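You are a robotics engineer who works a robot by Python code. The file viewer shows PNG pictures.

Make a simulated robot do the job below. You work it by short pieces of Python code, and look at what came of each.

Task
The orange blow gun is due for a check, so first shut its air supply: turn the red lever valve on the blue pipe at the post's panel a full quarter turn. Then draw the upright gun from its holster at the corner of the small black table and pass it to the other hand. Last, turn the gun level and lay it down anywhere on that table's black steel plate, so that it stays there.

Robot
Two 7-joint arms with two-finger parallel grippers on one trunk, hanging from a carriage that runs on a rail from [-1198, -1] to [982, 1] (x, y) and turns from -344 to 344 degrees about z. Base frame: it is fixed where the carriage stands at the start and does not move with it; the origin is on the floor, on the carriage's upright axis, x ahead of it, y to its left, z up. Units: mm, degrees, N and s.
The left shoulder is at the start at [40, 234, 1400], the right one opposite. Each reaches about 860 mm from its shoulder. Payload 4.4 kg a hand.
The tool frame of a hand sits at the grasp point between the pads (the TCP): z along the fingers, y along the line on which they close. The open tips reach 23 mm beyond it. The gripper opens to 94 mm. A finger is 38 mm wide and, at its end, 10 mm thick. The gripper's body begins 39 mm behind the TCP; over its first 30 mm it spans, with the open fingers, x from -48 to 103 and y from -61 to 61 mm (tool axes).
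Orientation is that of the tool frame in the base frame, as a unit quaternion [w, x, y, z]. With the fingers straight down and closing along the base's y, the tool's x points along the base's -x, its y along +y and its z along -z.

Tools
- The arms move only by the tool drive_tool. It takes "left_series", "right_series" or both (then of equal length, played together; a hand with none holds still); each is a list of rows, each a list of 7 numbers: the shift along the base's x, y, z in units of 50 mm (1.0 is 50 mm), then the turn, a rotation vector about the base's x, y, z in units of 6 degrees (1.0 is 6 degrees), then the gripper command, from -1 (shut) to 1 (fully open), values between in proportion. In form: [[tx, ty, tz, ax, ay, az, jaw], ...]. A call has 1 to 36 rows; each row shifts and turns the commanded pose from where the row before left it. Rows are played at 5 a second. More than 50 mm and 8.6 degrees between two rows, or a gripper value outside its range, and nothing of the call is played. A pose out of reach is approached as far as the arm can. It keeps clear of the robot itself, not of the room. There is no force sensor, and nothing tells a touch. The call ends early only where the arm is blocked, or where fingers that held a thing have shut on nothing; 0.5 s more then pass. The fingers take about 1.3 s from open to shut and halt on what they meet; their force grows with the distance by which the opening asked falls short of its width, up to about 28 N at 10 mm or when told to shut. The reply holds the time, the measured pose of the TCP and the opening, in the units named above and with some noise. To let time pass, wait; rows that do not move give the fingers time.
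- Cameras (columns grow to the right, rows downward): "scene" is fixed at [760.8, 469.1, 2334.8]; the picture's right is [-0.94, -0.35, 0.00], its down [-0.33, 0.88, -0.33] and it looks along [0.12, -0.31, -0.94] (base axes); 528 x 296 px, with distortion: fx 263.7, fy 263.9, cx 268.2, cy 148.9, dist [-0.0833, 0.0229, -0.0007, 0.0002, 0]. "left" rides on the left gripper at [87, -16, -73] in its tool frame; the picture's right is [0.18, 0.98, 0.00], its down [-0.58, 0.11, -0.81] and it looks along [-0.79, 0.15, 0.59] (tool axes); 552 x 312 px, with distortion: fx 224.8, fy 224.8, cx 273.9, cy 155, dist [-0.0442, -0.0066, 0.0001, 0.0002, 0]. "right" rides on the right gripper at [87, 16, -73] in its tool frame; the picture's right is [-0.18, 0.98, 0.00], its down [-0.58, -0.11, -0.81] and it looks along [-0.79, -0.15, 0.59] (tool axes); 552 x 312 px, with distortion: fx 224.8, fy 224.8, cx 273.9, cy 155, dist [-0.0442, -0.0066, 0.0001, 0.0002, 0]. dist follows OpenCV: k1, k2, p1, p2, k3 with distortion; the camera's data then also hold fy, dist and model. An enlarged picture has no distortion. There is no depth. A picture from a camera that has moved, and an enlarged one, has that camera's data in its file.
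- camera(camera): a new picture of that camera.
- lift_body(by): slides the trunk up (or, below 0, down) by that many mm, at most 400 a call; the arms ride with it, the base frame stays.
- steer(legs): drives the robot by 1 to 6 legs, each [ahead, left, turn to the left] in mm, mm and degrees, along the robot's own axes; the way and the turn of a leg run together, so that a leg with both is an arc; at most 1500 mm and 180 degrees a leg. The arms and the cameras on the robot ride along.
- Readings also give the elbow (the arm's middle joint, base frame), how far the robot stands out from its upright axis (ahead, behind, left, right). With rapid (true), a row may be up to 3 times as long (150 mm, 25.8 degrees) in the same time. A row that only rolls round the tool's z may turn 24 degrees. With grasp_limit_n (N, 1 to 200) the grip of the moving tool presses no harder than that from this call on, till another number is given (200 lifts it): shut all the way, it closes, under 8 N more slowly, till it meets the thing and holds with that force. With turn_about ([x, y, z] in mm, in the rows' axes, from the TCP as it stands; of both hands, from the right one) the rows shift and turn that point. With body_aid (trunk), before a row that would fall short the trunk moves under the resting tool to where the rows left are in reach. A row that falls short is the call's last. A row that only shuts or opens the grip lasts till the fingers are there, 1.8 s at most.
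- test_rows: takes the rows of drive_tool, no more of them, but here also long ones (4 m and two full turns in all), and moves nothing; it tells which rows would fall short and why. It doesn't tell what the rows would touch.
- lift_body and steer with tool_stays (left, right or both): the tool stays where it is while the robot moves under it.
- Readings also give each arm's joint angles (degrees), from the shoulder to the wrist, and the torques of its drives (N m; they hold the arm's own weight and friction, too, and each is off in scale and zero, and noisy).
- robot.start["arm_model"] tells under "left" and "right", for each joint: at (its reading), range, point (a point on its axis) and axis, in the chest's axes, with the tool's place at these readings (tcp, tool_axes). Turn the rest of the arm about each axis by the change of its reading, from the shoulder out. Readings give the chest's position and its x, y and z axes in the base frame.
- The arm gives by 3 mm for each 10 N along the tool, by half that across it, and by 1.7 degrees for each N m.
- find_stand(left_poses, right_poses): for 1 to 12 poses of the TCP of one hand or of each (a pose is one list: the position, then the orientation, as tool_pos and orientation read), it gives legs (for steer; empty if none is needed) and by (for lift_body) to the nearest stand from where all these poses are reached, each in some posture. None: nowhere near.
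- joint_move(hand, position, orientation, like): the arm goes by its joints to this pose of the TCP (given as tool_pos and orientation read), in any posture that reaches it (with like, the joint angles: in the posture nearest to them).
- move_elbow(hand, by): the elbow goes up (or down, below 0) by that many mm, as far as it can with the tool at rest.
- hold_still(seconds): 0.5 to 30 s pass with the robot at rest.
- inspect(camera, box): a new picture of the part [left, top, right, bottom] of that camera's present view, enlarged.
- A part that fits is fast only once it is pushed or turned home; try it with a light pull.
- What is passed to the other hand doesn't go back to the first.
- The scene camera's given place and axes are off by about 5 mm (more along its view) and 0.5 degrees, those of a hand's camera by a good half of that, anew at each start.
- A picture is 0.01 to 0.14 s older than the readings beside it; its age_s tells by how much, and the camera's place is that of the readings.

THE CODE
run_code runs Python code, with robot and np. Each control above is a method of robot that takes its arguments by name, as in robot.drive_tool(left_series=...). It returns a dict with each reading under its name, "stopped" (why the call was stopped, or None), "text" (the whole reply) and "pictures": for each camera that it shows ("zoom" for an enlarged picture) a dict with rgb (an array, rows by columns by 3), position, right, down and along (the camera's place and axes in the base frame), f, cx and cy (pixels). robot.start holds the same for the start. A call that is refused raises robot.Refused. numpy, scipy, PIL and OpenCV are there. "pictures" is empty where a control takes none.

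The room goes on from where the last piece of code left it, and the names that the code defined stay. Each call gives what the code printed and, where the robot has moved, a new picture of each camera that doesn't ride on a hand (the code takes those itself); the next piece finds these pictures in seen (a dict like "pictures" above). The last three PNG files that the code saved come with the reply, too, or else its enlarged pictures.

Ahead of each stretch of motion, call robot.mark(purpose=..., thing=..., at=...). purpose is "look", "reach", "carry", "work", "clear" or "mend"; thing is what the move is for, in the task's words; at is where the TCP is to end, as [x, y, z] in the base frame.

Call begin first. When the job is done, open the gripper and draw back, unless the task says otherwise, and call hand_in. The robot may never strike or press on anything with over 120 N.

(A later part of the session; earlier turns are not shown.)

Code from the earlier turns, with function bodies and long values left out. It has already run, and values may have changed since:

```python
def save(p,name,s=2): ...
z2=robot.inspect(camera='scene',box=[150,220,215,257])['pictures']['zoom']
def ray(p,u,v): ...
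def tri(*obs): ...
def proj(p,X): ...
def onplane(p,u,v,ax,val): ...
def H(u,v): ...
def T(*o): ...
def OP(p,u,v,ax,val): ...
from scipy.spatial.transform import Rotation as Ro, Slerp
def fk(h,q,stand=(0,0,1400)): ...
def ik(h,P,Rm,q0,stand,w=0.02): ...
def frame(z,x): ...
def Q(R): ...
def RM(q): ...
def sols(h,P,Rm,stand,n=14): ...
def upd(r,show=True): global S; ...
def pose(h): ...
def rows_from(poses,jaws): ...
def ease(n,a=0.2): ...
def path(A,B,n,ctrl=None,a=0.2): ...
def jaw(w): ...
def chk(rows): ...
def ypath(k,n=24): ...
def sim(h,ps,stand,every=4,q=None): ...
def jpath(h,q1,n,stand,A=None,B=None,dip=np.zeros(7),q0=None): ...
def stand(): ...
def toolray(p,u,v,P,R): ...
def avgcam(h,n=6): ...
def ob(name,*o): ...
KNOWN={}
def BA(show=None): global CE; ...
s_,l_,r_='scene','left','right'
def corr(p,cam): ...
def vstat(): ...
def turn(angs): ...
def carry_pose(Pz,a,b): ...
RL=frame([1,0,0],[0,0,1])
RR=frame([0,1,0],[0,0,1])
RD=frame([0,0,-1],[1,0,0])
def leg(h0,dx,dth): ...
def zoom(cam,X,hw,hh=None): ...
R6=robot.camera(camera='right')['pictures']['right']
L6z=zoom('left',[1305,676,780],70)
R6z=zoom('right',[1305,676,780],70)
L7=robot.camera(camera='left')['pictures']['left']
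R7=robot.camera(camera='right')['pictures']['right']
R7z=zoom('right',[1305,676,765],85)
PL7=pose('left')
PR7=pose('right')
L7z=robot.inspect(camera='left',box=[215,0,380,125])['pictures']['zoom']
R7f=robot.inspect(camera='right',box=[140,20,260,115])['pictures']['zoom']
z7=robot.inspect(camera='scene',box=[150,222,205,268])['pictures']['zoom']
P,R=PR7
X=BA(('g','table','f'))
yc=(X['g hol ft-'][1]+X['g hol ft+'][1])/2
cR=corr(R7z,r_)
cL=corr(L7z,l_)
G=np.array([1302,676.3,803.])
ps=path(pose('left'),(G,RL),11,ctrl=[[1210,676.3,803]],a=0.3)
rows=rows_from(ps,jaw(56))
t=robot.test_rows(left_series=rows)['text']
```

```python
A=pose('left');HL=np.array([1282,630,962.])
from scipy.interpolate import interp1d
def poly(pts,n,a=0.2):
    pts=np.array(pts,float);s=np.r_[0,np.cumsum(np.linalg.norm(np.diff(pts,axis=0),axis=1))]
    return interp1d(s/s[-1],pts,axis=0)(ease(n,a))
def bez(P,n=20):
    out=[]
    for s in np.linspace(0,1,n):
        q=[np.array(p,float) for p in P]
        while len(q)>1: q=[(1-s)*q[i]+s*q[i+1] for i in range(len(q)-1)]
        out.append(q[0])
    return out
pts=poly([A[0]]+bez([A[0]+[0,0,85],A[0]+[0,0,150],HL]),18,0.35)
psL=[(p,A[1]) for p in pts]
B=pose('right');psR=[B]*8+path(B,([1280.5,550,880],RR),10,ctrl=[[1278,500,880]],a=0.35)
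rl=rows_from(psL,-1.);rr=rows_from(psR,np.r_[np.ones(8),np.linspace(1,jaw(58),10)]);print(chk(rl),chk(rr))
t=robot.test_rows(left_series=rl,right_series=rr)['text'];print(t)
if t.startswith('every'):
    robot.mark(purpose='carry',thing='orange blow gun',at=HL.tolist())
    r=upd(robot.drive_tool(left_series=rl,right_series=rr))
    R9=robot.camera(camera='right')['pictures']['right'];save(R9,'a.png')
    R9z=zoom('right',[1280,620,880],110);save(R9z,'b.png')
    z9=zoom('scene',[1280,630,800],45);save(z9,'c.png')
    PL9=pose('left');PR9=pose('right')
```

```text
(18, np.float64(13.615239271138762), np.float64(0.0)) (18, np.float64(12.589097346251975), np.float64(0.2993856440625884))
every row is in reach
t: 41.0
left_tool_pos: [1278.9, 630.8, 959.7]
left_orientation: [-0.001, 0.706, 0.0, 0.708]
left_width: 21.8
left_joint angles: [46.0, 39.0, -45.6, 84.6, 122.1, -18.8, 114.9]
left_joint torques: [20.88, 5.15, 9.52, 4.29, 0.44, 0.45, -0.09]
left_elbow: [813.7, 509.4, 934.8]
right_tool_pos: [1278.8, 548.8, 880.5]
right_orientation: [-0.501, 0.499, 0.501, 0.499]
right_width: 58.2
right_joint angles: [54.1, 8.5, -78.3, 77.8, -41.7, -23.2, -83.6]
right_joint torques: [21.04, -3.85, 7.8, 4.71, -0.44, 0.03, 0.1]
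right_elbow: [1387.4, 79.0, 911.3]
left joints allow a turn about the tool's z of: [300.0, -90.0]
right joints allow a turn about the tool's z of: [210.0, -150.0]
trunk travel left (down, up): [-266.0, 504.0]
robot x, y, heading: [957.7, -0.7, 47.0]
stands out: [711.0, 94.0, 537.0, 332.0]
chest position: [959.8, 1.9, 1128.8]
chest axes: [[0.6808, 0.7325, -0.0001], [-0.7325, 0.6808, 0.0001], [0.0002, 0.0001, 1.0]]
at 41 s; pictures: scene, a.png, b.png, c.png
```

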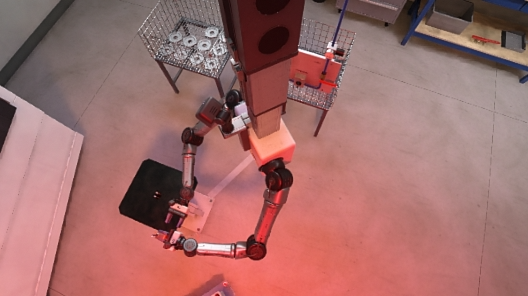

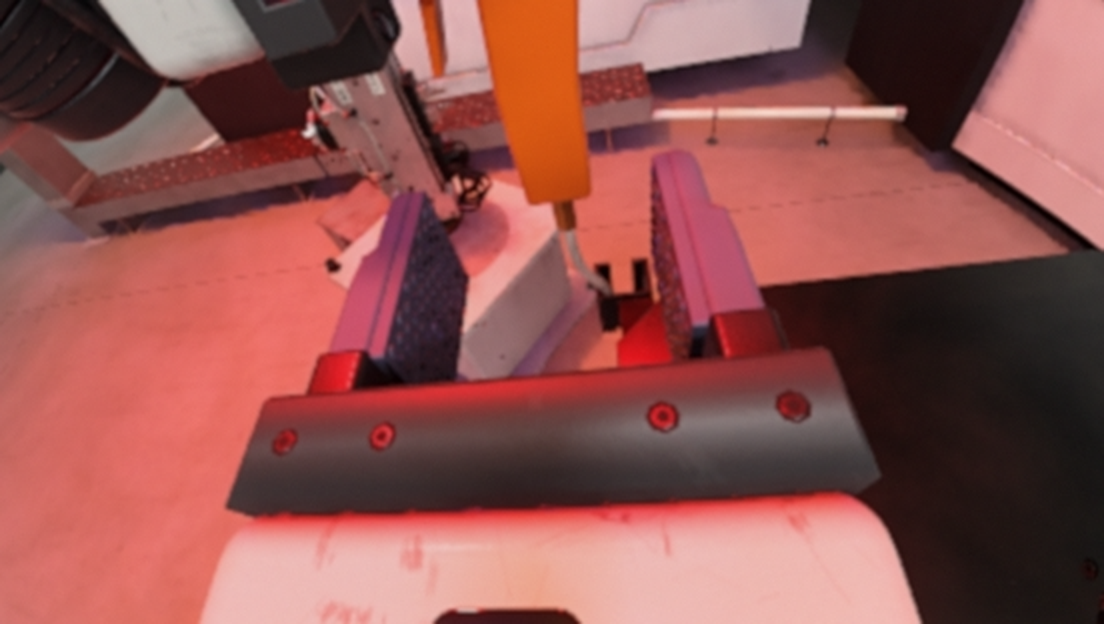

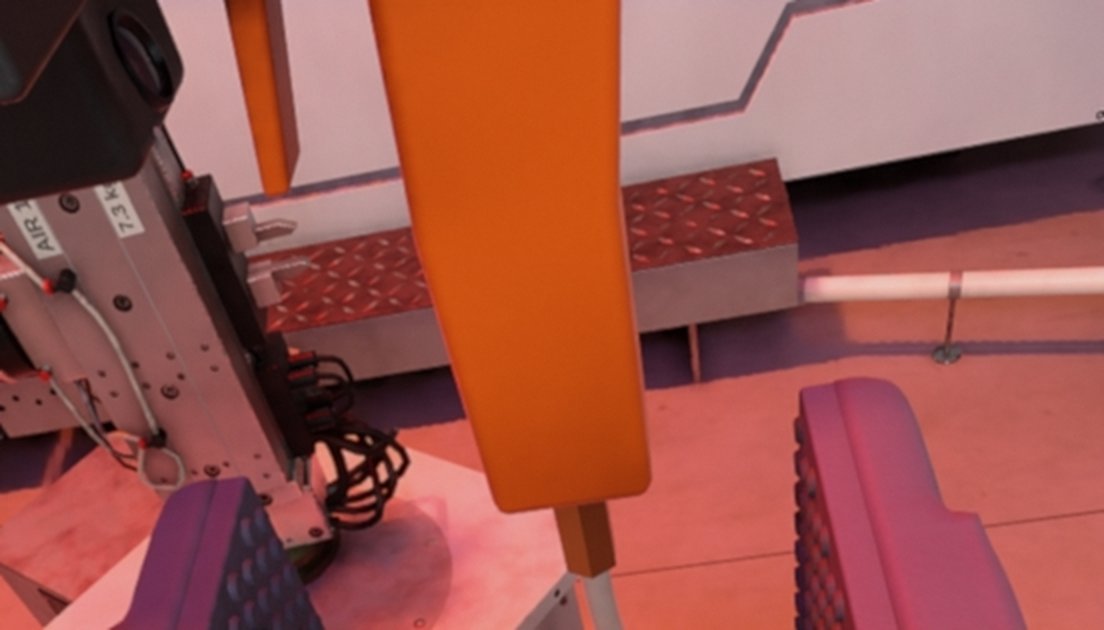

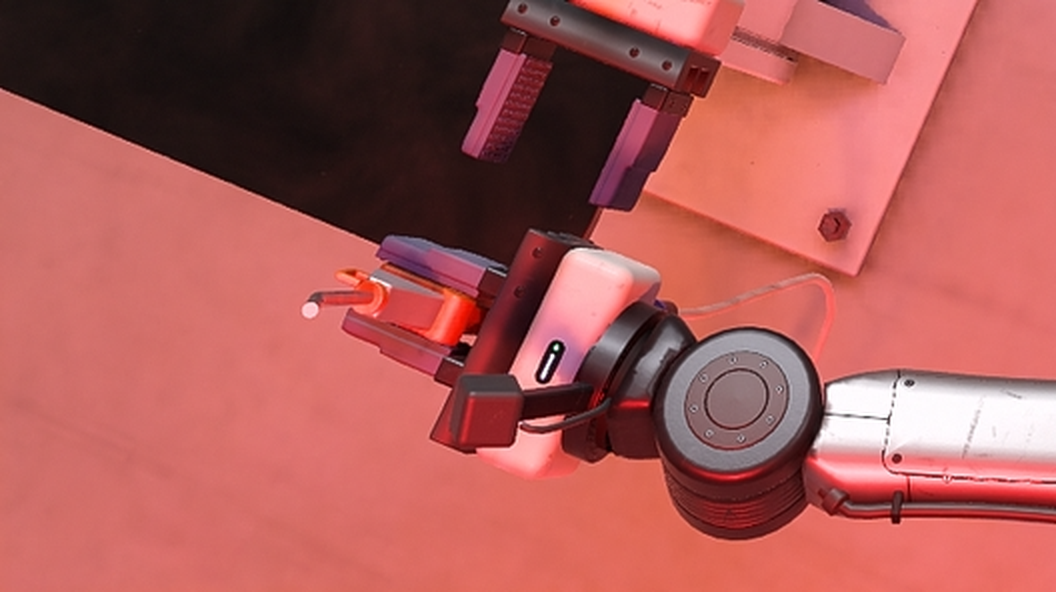

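```python
c=corr(R9z,r_);yf=PL9[0][1]-10.5
for n,u,v in [('f0',370,2),('f1',401,180),('f2',433,305),('f3',467,420),('f4',495,505),('b0',620,2),('b1',620,185),('b2',631,272),('b3',640,380),('b4',651,483)]: print(n,OP(c,u,v,1,yf))
print('trig',OP(c,277,194,1,yf+5),'fit',OP(c,590,575,1,yf+6))
print('box',OP(c,135,172,1,PL9[0][1]-21),OP(c,183,75,1,PL9[0][1]+21))
for u,v in [(246,478),(803,388)]:
    o,d=toolray(c,u,v,*PR9);print(o+d*(23-o[2])/d[2])
```

```text
f0 [1266.6  620.3  926.2]
f1 [1264.3  620.3  906.1]
f2 [1263.7  620.3  888.3]
f3 [1263.8  620.3  868.4]
f4 [1264.4  620.3  850.7]
b0 [1295.2  620.3  920.9]
b1 [1292.5  620.3  900.3]
b2 [1292.4  620.3  888.1]
b3 [1291.7  620.3  870.6]
b4 [1291.2  620.3  850.6]
trig [1245.9  625.3  905.2] fit [1277.1  626.3  825.8]
box [1235.2  609.8  917.6] [1229.9  651.8  912.6]
[ 19.2  -30.07  23.  ]
[19.54 31.05 23.  ]
at 41 s; pictures: none, as the robot has not moved
```

```python
G=np.array([1277.8,616,876.])
ps=path(pose('right'),(G,RR),7,ctrl=[[1277.8,575,876]],a=0.35)
rows=rows_from(ps,jaw(58))
t=robot.test_rows(right_series=rows)['text'];print(t)
if t.startswith('every'):
    robot.mark(purpose='reach',thing='orange blow gun',at=G.tolist())
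    r=upd(robot.drive_tool(right_series=rows+[[0,0,0,0,0,0,-1]]))
    R10=robot.camera(camera='right')['pictures']['right'];save(R10,'a.png')
    L10=robot.camera(camera='left')['pictures']['left'];save(L10,'b.png')
    PL10=pose('left');PR10=pose('right')
```

```text
every row is in reach
t: 43.9
left_tool_pos: [1279.2, 630.8, 959.6]
left_orientation: [-0.001, 0.706, 0.0, 0.708]
left_width: 21.8
left_joint angles: [45.9, 39.0, -45.6, 84.5, 122.1, -18.9, 114.8]
left_joint torques: [21.75, 6.23, 9.36, 4.89, 0.32, 0.6, 0.01]
left_elbow: [813.7, 509.4, 934.8]
right_tool_pos: [1277.7, 617.1, 876.0]
right_orientation: [-0.499, 0.501, 0.5, 0.5]
right_width: 27.5
right_joint angles: [52.9, -4.6, -68.5, 56.2, -57.2, -12.3, -76.0]
right_joint torques: [21.46, -5.66, 5.74, 5.98, -0.21, -0.1, 0.08]
right_elbow: [1319.5, 133.6, 914.7]
right joints allow a turn about the tool's z of: [250.0, -150.0]
trunk travel left (down, up): [-266.0, 504.0]
robot x, y, heading: [957.7, -0.7, 47.0]
stands out: [711.0, 94.0, 537.0, 296.0]
chest position: [959.9, 1.8, 1128.8]
chest axes: [[0.6808, 0.7325, -0.0001], [-0.7325, 0.6808, 0.0], [0.0, 0.0001, 1.0]]
at 44 s; pictures: scene, a.png, b.png
```

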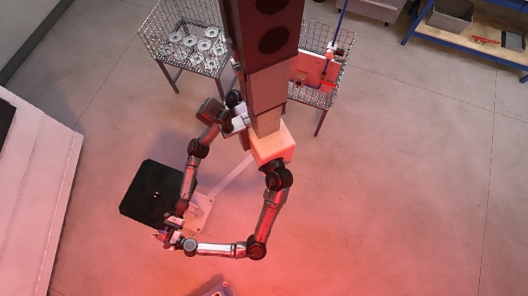

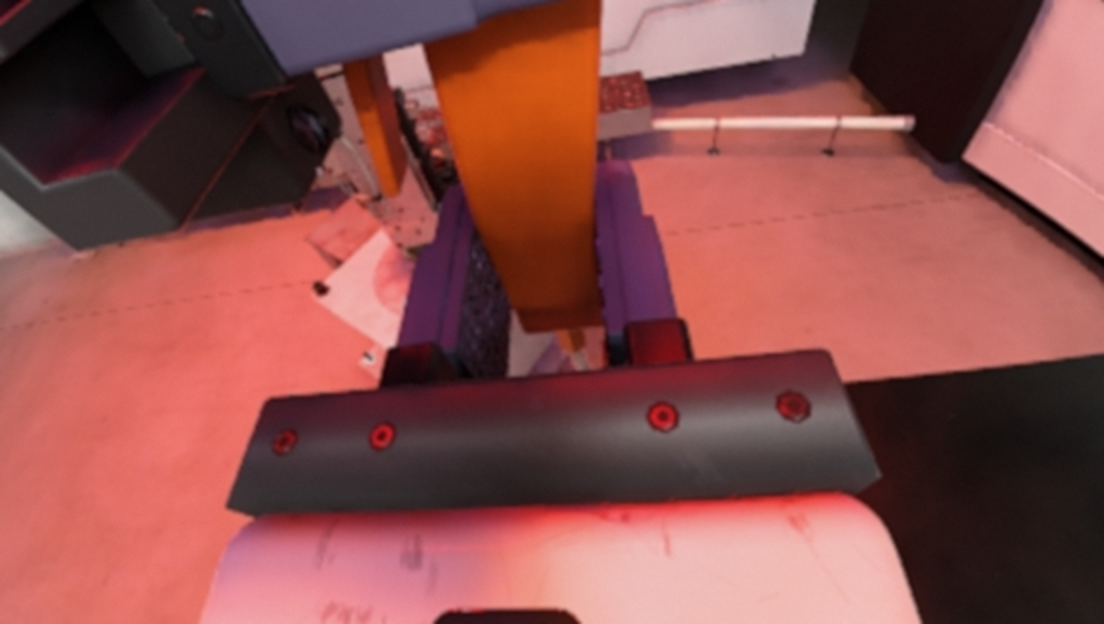

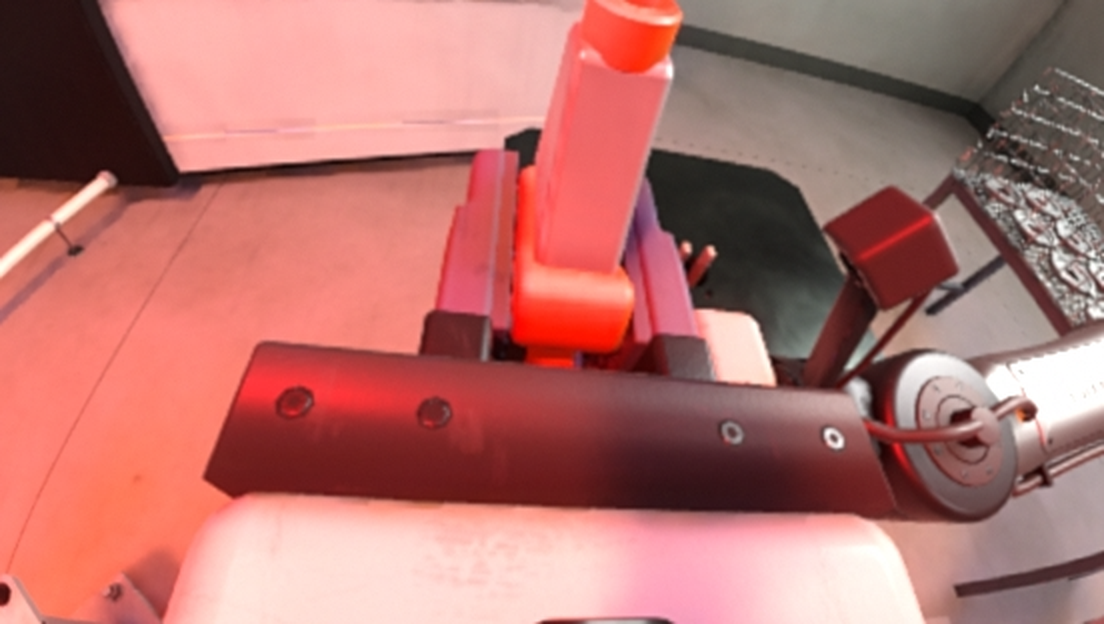

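```python
A=pose('left');E=np.array([1150,635,960.])
rows=[[0,0,0,0,0,0,jaw(56)]]+rows_from(path(A,(E,A[1]),8,a=0.35),[jaw(56)]*4+list(np.linspace(jaw(66),1,4)))
t=robot.test_rows(left_series=rows)['text'];print(t)
if t.startswith('every'):
    robot.mark(purpose='clear',thing='orange blow gun',at=E.tolist())
    r=upd(robot.drive_tool(left_series=rows))
    R11=robot.camera(camera='right')['pictures']['right'];save(R11,'a.png')
    L11=robot.camera(camera='left')['pictures']['left'];save(L11,'b.png')
    L11z=zoom('left',[1264,631,870],65);save(L11z,'c.png')
    PR11=pose('right')
    psR=path(pose('right'),([1395,360,800],RD),26,ctrl=[[1330,440,930]],a=0.25);rr=rows_from(psR,-1.);print(chk(rr))
    print(robot.test_rows(right_series=rr+[[0,0,-.5,0,0,0,-1]])['text'])
    sim('right',psR,stand())
```

```text
every row is in reach
t: 47.0
left_tool_pos: [1151.3, 635.0, 962.7]
left_orientation: [0.001, 0.708, -0.001, 0.707]
left_width: 94.1
left_joint angles: [29.9, 53.7, -32.2, 98.2, 132.4, -22.9, 108.6]
left_joint torques: [15.23, 11.42, 9.12, 3.51, 0.39, 0.27, -0.08]
left_elbow: [696.0, 490.7, 936.1]
right_tool_pos: [1277.8, 617.1, 875.8]
right_orientation: [-0.499, 0.501, 0.5, 0.5]
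right_width: 27.5
right_joint angles: [52.8, -4.7, -68.2, 56.1, -57.7, -12.1, -75.8]
right_joint torques: [21.88, -6.68, 6.08, 6.21, -0.27, -0.2, 0.1]
right_elbow: [1320.6, 131.1, 915.1]
left joints allow a turn about the tool's z of: [300.0, -80.0]
trunk travel left (down, up): [-266.0, 504.0]
robot x, y, heading: [957.7, -0.7, 47.0]
stands out: [701.0, 94.0, 609.0, 296.0]
chest position: [959.2, 0.2, 1131.5]
chest axes: [[0.6808, 0.7324, -0.0001], [-0.7324, 0.6808, -0.0001], [0.0, 0.0001, 1.0]]
(26, np.float64(16.20075005741239), np.float64(5.617448241046498))
every row is in reach
    [1278.  617.  876.] [ 0.  1. -0.] [ 52.  -5. -67.  55. -60. -11. -75.] 0.0 [1315.  133.  915.]
    [1287.  587.  884.] [ 0.1   0.99 -0.11] [ 60.   2. -82.  69. -27. -28. -86.] 0.0 [1368.  118.  946.]
    [1306.  530.  892.] [ 0.26  0.9  -0.36] [ 64.  10. -84.  86.   1. -50. -91.] 0.0 [1411.   92.  968.]
    [1328.  477.  887.] [ 0.33  0.72 -0.61] [ 64.  14. -80.  94.  19. -68. -90.] 0.0 [1430.   73.  974.]
    [1350.  430.  870.] [ 0.3   0.48 -0.82] [ 63.  17. -75.  95.  34. -82. -85.] 0.0 [1439.   57.  970.]
    [1373.  390.  839.] [ 0.18  0.22 -0.96] [ 60.  18. -70.  91.  47. -91. -81.] 0.0 [1441.   44.  959.]
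    [1391.  365.  807.] [ 0.03  0.03 -1.  ] [ 58.  18. -67.  84.  56. -95. -78.] 0.0 [1437.   37.  947.]
    [1395.  360.  800.] [ 0.  0. -1.] [ 57.  18. -66.  82.  57. -96. -78.] 0.0 [1436.   36.  944.]
at 47 s; pictures: scene, a.png, b.png, c.png
```

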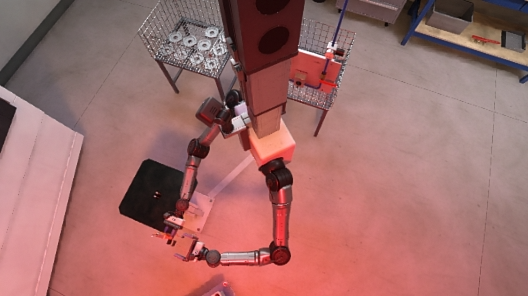

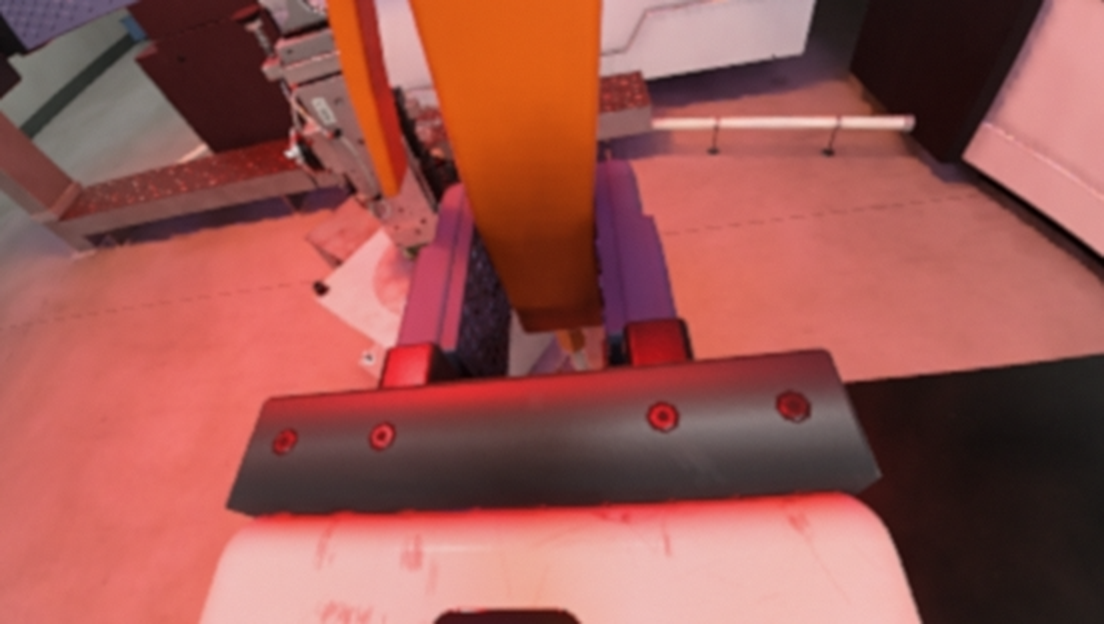

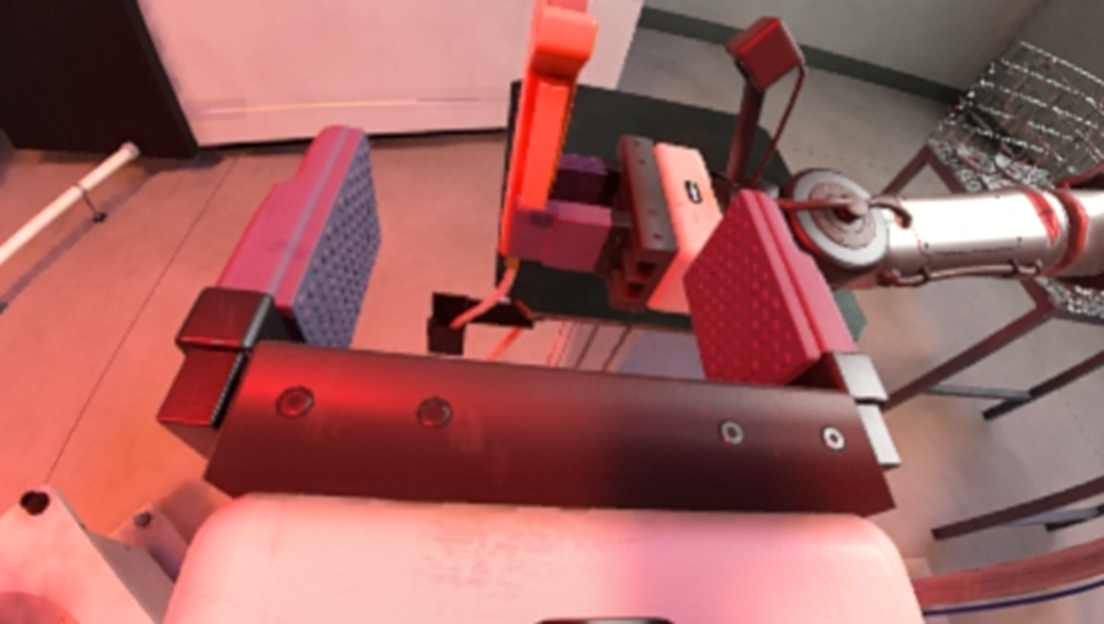

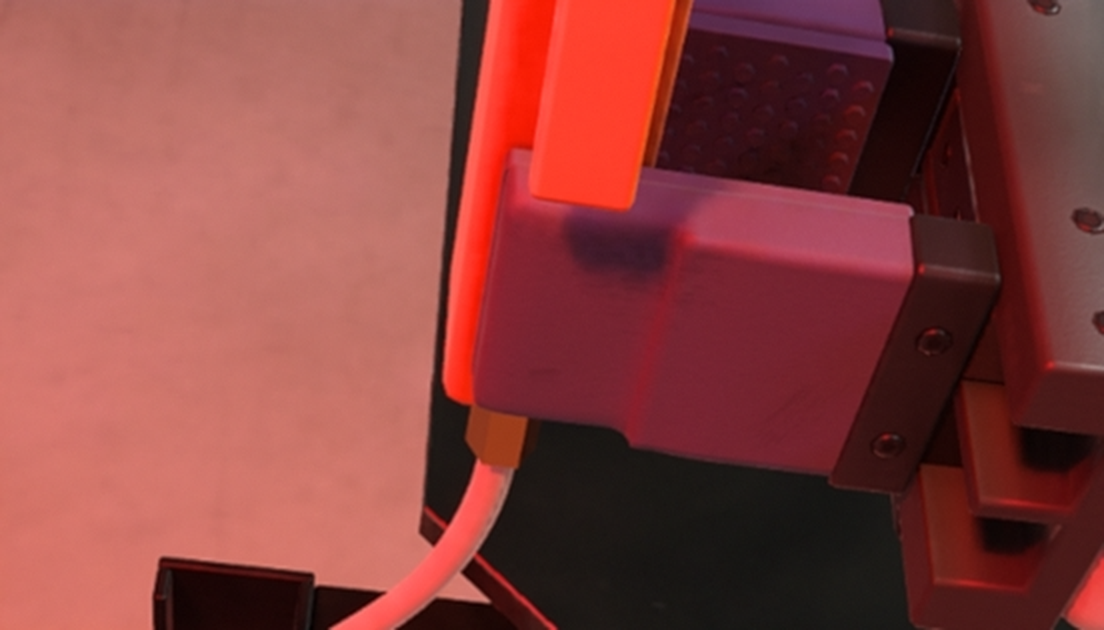

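```python
c=corr(L11z,l_)
print('gun far edge',OP(c,489,2,0,1268),OP(c,444,380,0,1266),'tip',OP(c,511,151,0,1264))
psR=path(pose('right'),([1395,360,795],RD),28,ctrl=[[1345,420,925]],a=0.3);rr=rows_from(psR,-1.);print(chk(rr))
t=robot.test_rows(right_series=rr)['text'];print(t)
if t.startswith('every'):
    robot.mark(purpose='carry',thing='orange blow gun',at=[1395,360,775])
    r=upd(robot.drive_tool(right_series=rr))
    R12=robot.camera(camera='right')['pictures']['right'];save(R12,'a.png')
    L12=robot.camera(camera='left')['pictures']['left'];save(L12,'b.png')
    z12=robot.inspect(camera='scene',box=[110,155,225,255])['pictures']['zoom'];save(z12,'c.png')
    PR12=pose('right')
```

```text
gun far edge [1268.   644.7  912. ] [1266.   643.5  849.3] tip [1264.   639.6  893.9]
(28, np.float64(16.524609266736093), np.float64(5.4650928526992075))
every row is in reach
t: 52.9
left_tool_pos: [1151.5, 635.1, 962.6]
left_orientation: [0.0, 0.707, 0.0, 0.707]
left_width: 94.1
left_joint angles: [29.9, 53.6, -32.2, 98.2, 132.4, -22.9, 108.6]
left_joint torques: [15.57, 11.2, 9.29, 4.05, 0.31, 0.39, -0.05]
left_elbow: [696.0, 490.7, 936.1]
right_tool_pos: [1394.7, 360.0, 796.4]
right_orientation: [0.001, 1.0, -0.003, 0.001]
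right_width: 27.5
right_joint angles: [57.4, 18.9, -67.3, 82.3, 58.1, -95.5, -77.0]
right_joint torques: [22.1, -0.71, 7.91, 4.14, -0.07, -0.08, 0.07]
right_elbow: [1438.9, 36.5, 942.4]
right joints allow a turn about the tool's z of: [270.0, -100.0]
trunk travel left (down, up): [-266.0, 504.0]
robot x, y, heading: [957.7, -0.7, 47.0]
stands out: [653.0, 94.0, 609.0, 408.0]
chest position: [959.2, 0.2, 1131.5]
chest axes: [[0.6808, 0.7325, -0.0001], [-0.7325, 0.6808, 0.0], [0.0, 0.0001, 1.0]]
at 53 s; pictures: scene, a.png, b.png, c.png
```

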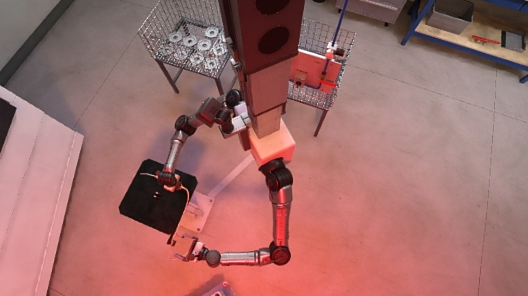

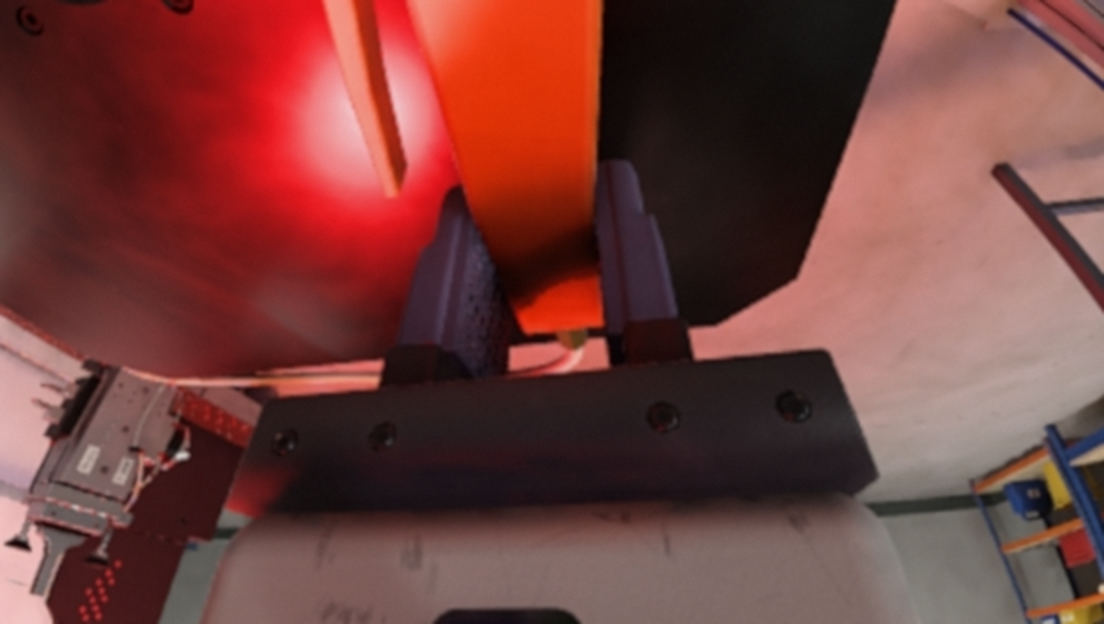

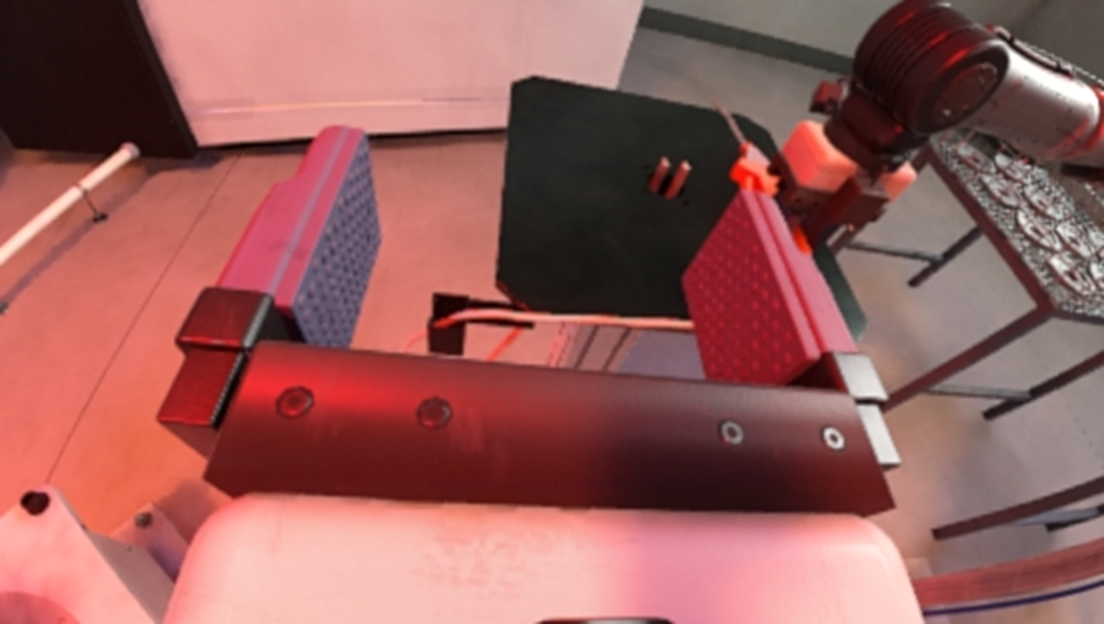

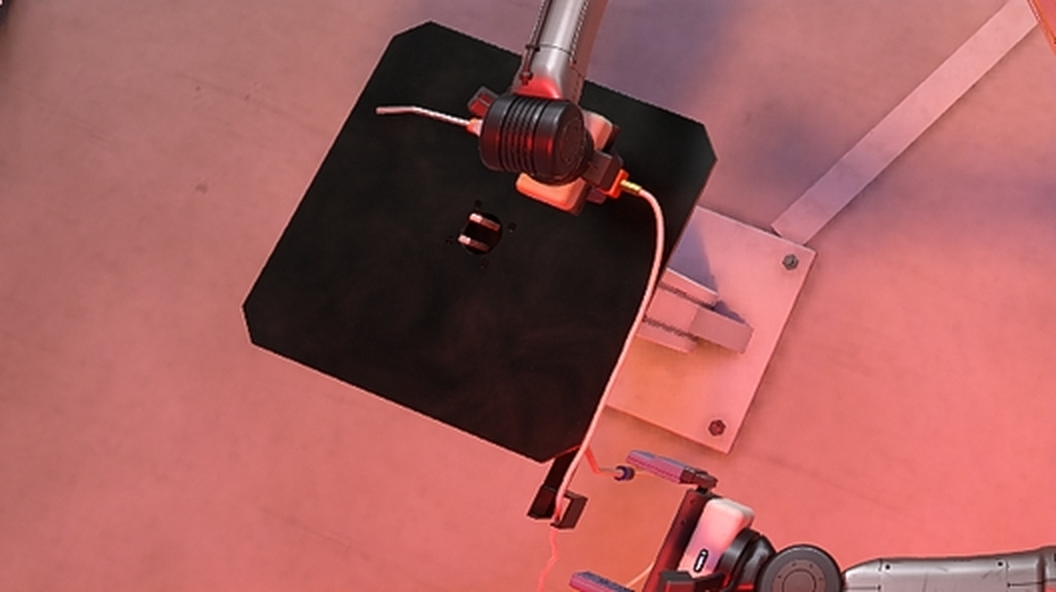

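```python
RD2=Ro.from_euler('z',-12,degrees=True).as_matrix()@RD
psR=path(pose('right'),([1395,380,775],RD2),10,ctrl=[[1395,380,795],[1395,380,785]],a=0.4)
A=pose('right');sl=Slerp([0,1],Ro.from_matrix([A[1],RD2]));e=np.r_[ease(7,0.4),np.ones(3)]
psR=[(p,sl(s).as_matrix()) for (p,_),s in zip(psR,e)]
rr=rows_from(psR,-1.);print(chk(rr))
robot.mark(purpose='carry',thing='orange blow gun',at=[1395,380,775])
r=upd(robot.drive_tool(right_series=rr))
R13=robot.camera(camera='right')['pictures']['right'];save(R13,'a.png')
L13=zoom('left',[1480,360,765],70);save(L13,'b.png')
z13=robot.inspect(camera='scene',box=[110,155,225,255])['pictures']['zoom'];save(z13,'c.png')
PR13=pose('right')
```

```text
(10, np.float64(4.860025352878854), np.float64(2.318222801009651))
t: 55.2
left_tool_pos: [1151.7, 635.2, 962.7]
left_orientation: [0.002, 0.708, -0.002, 0.706]
left_width: 94.1
left_joint angles: [29.9, 53.6, -32.2, 98.2, 132.4, -22.9, 108.6]
left_joint torques: [15.01, 10.82, 9.45, 3.71, 0.34, 0.35, -0.11]
left_elbow: [696.0, 490.7, 936.1]
right_tool_pos: [1397.0, 379.7, 776.5]
right_orientation: [0.001, 0.995, -0.102, -0.003]
right_width: 27.5
right_joint angles: [56.4, 15.1, -66.2, 75.3, 55.7, -93.4, -69.1]
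right_joint torques: [19.91, -1.1, 6.07, 3.48, -0.25, 0.3, 0.1]
right_elbow: [1425.4, 55.5, 939.3]
right joints allow a turn about the tool's z of: [280.0, -110.0]
trunk travel left (down, up): [-266.0, 504.0]
robot x, y, heading: [957.7, -0.7, 47.0]
stands out: [653.0, 94.0, 608.0, 386.0]
chest position: [959.4, 0.3, 1131.6]
chest axes: [[0.6809, 0.7324, 0.0001], [-0.7324, 0.6809, -0.0001], [-0.0002, 0.0, 1.0]]
at 55 s; pictures: scene, a.png, b.png, c.png
```

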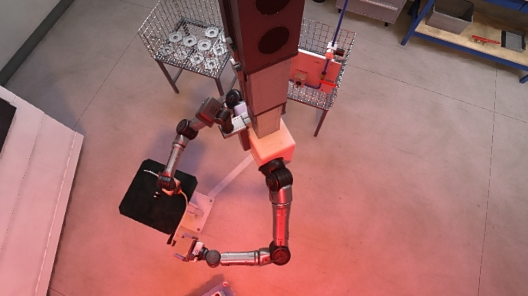

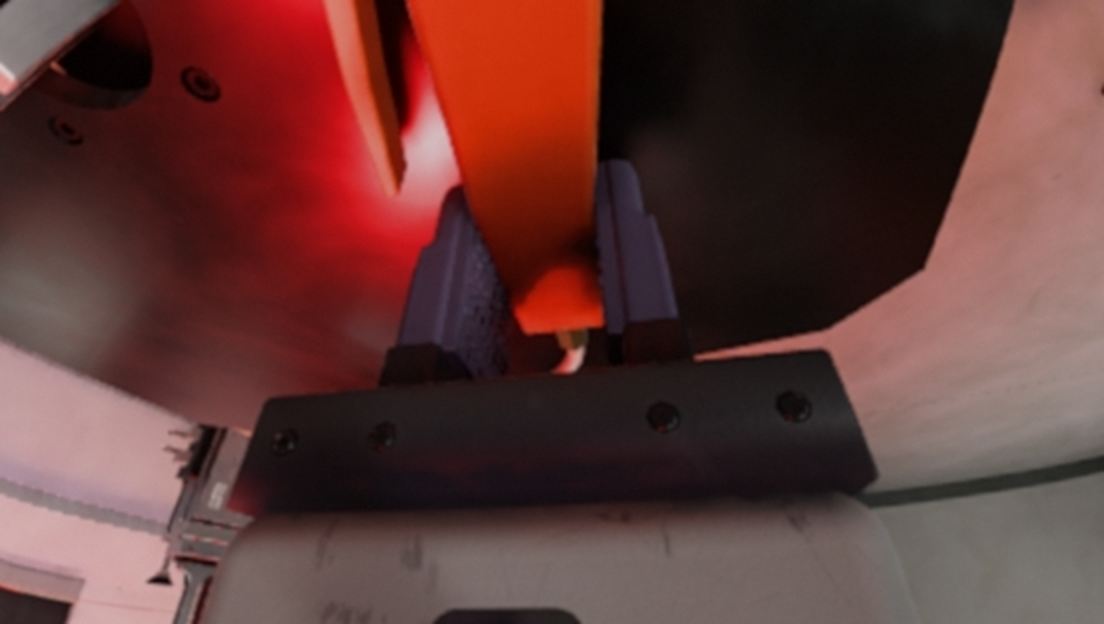

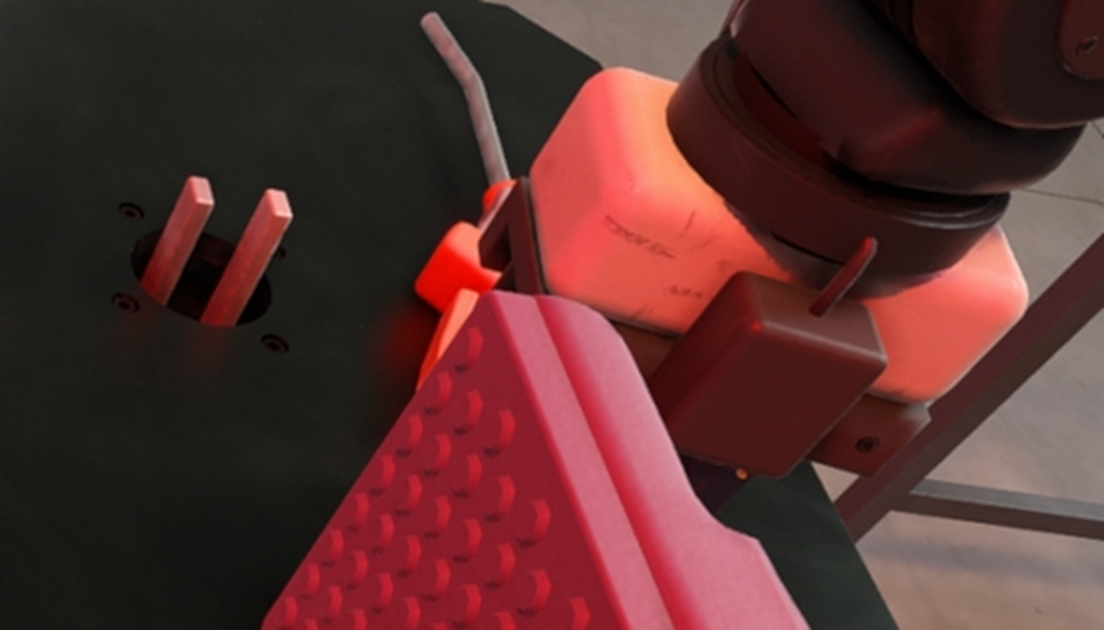

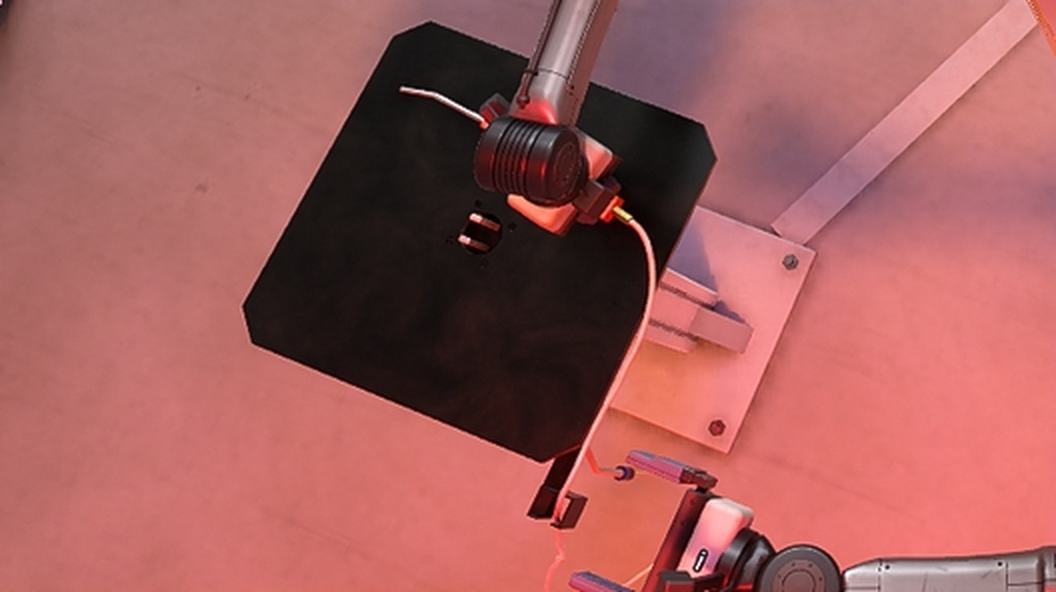

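```python
print(T((corr(R13,r_),201,84),(corr(L13,l_),275,344)),T((corr(R13,r_),66,130),(corr(L13,l_),124,302)))
print(T((corr(R13,r_),923,269),(corr(R12,r_),797,278),(corr(z13,s_),705,125)),T((corr(R13,r_),830,328),(corr(R12,r_),719,324),(corr(z13,s_),717,160)))
print('tip',T((corr(L13,l_),430,18),(corr(z13,s_),402,90)))
print('gun underside z',PR13[0][2]-26.5)
```

```text
(array([1465. ,  438. ,  749.5]), [0.2, 0.2]) (array([1473.6,  483.7,  749.4]), [0.2, 0.2])
(array([1322.3,  266. ,  748.2]), [0.4, 1.1, 1.2]) (array([1293.2,  295.5,  748.3]), [1.1, 1.0, 2.0])
tip (array([1642.2,  348.9,  762.8]), [0.0, 0.0])
gun underside z 750.0
at 55 s; pictures: none, as the robot has not moved
```

```python
A=pose('right');E=np.array([1370,300,940.])
ps=[(p,A[1]) for p in poly([A[0]-[0,0,1]]+bez([A[0]+[0,0,45],A[0]+[0,0,130],E]),13,0.35)]
rr=[[0,0,-1/50,0,0,0,-1],[0,0,0,0,0,0,jaw(54)]]+rows_from(ps,np.r_[[jaw(54)]*5,np.linspace(jaw(60),1,8)]);print(chk(rr))
t=robot.test_rows(right_series=rr)['text'];print(t)
if t.startswith('every'):
    robot.mark(purpose='clear',thing='orange blow gun',at=E.tolist())
    r=upd(robot.drive_tool(right_series=rr))
    L14=zoom('left',[1480,360,765],70);save(L14,'a.png')
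    z14=robot.inspect(camera='scene',box=[110,155,225,255])['pictures']['zoom'];save(z14,'b.png')
    z15=robot.inspect(camera='scene',box=[275,40,365,105])['pictures']['zoom'];save(z15,'c.png')
```

```text
(15, np.float64(20.74595007084523), np.float64(0.0))
every row is in reach
t: 59.2
left_tool_pos: [1151.5, 635.3, 962.8]
left_orientation: [0.001, 0.708, -0.001, 0.707]
left_width: 94.1
left_joint angles: [30.1, 53.8, -32.3, 98.3, 132.4, -22.8, 108.9]
left_joint torques: [15.31, 10.8, 9.02, 3.8, 0.33, 0.34, -0.05]
left_elbow: [696.0, 490.7, 936.1]
right_tool_pos: [1367.6, 297.6, 937.8]
right_orientation: [-0.003, 0.995, -0.102, 0.001]
right_width: 93.9
right_joint angles: [73.6, 29.6, -73.4, 105.4, 78.0, -101.4, -48.7]
right_joint torques: [20.05, 1.06, 8.75, 2.0, 0.07, 0.06, 0.08]
right_elbow: [1497.5, 5.1, 1041.2]
right joints allow a turn about the tool's z of: [220.0, -120.0]
trunk travel left (down, up): [-266.0, 504.0]
robot x, y, heading: [957.7, -0.7, 47.0]
stands out: [653.0, 94.0, 609.0, 465.0]
chest position: [958.8, 1.5, 1128.0]
chest axes: [[0.6808, 0.7325, 0.0], [-0.7325, 0.6808, 0.0], [0.0, -0.0001, 1.0]]
at 59 s; pictures: scene, a.png, b.png, c.png
```

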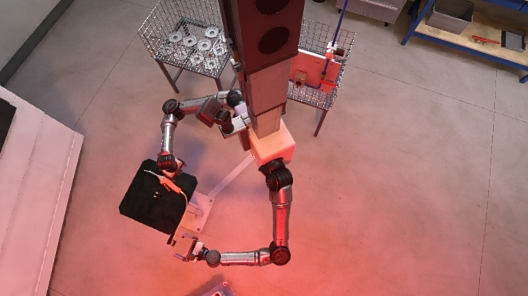

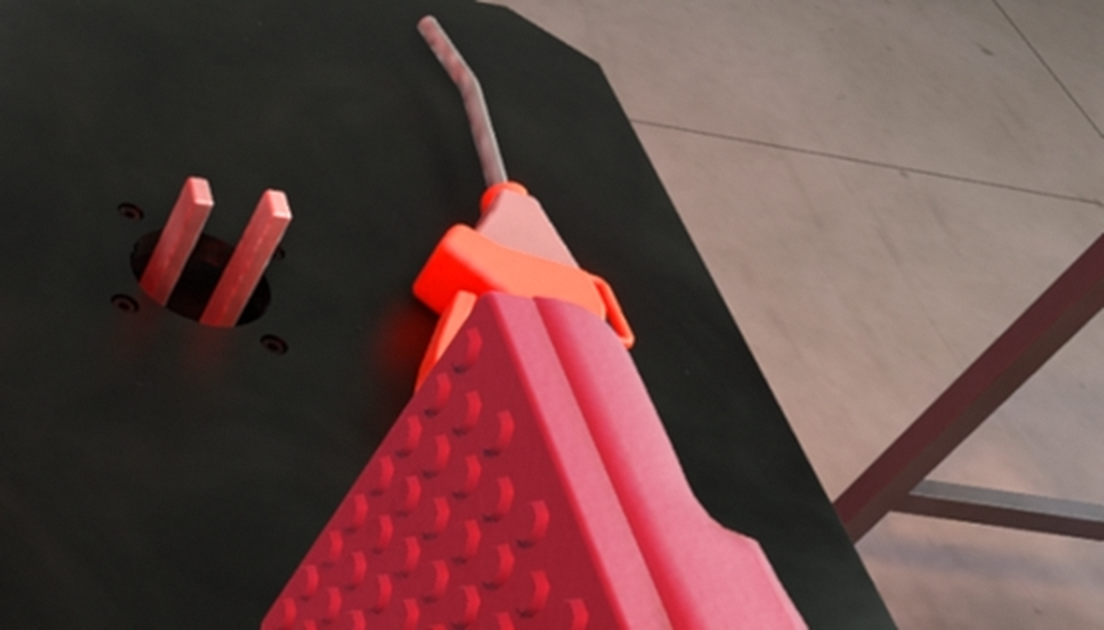

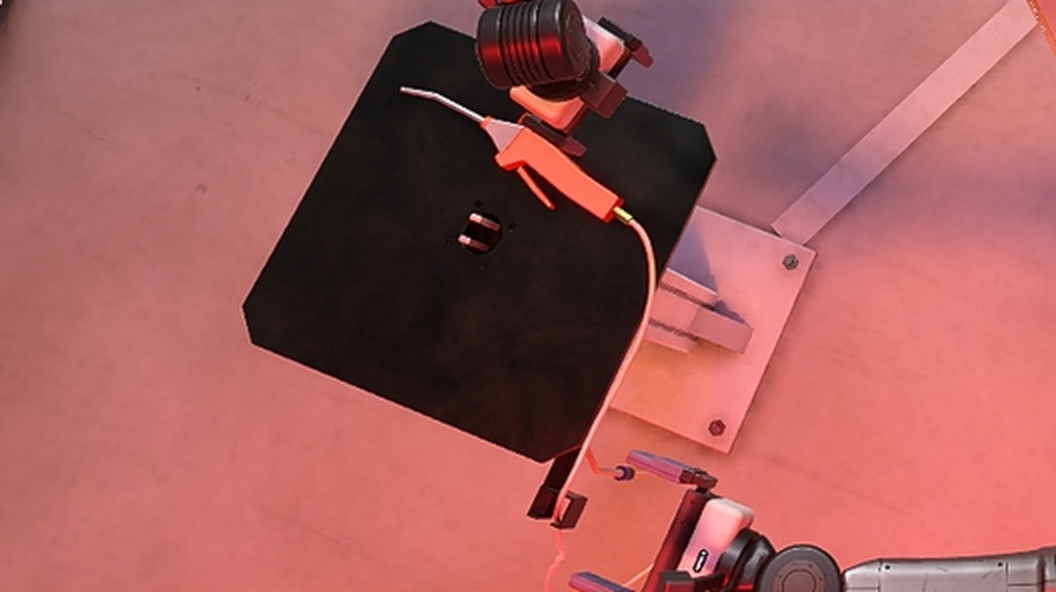

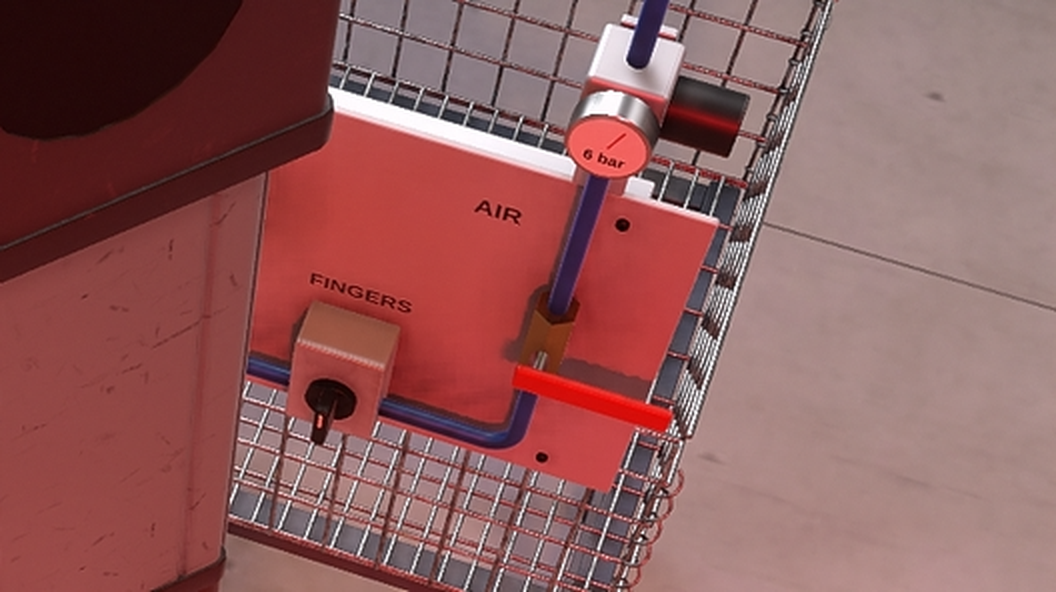

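Request:
hand_in()

```text
Handed in.
```

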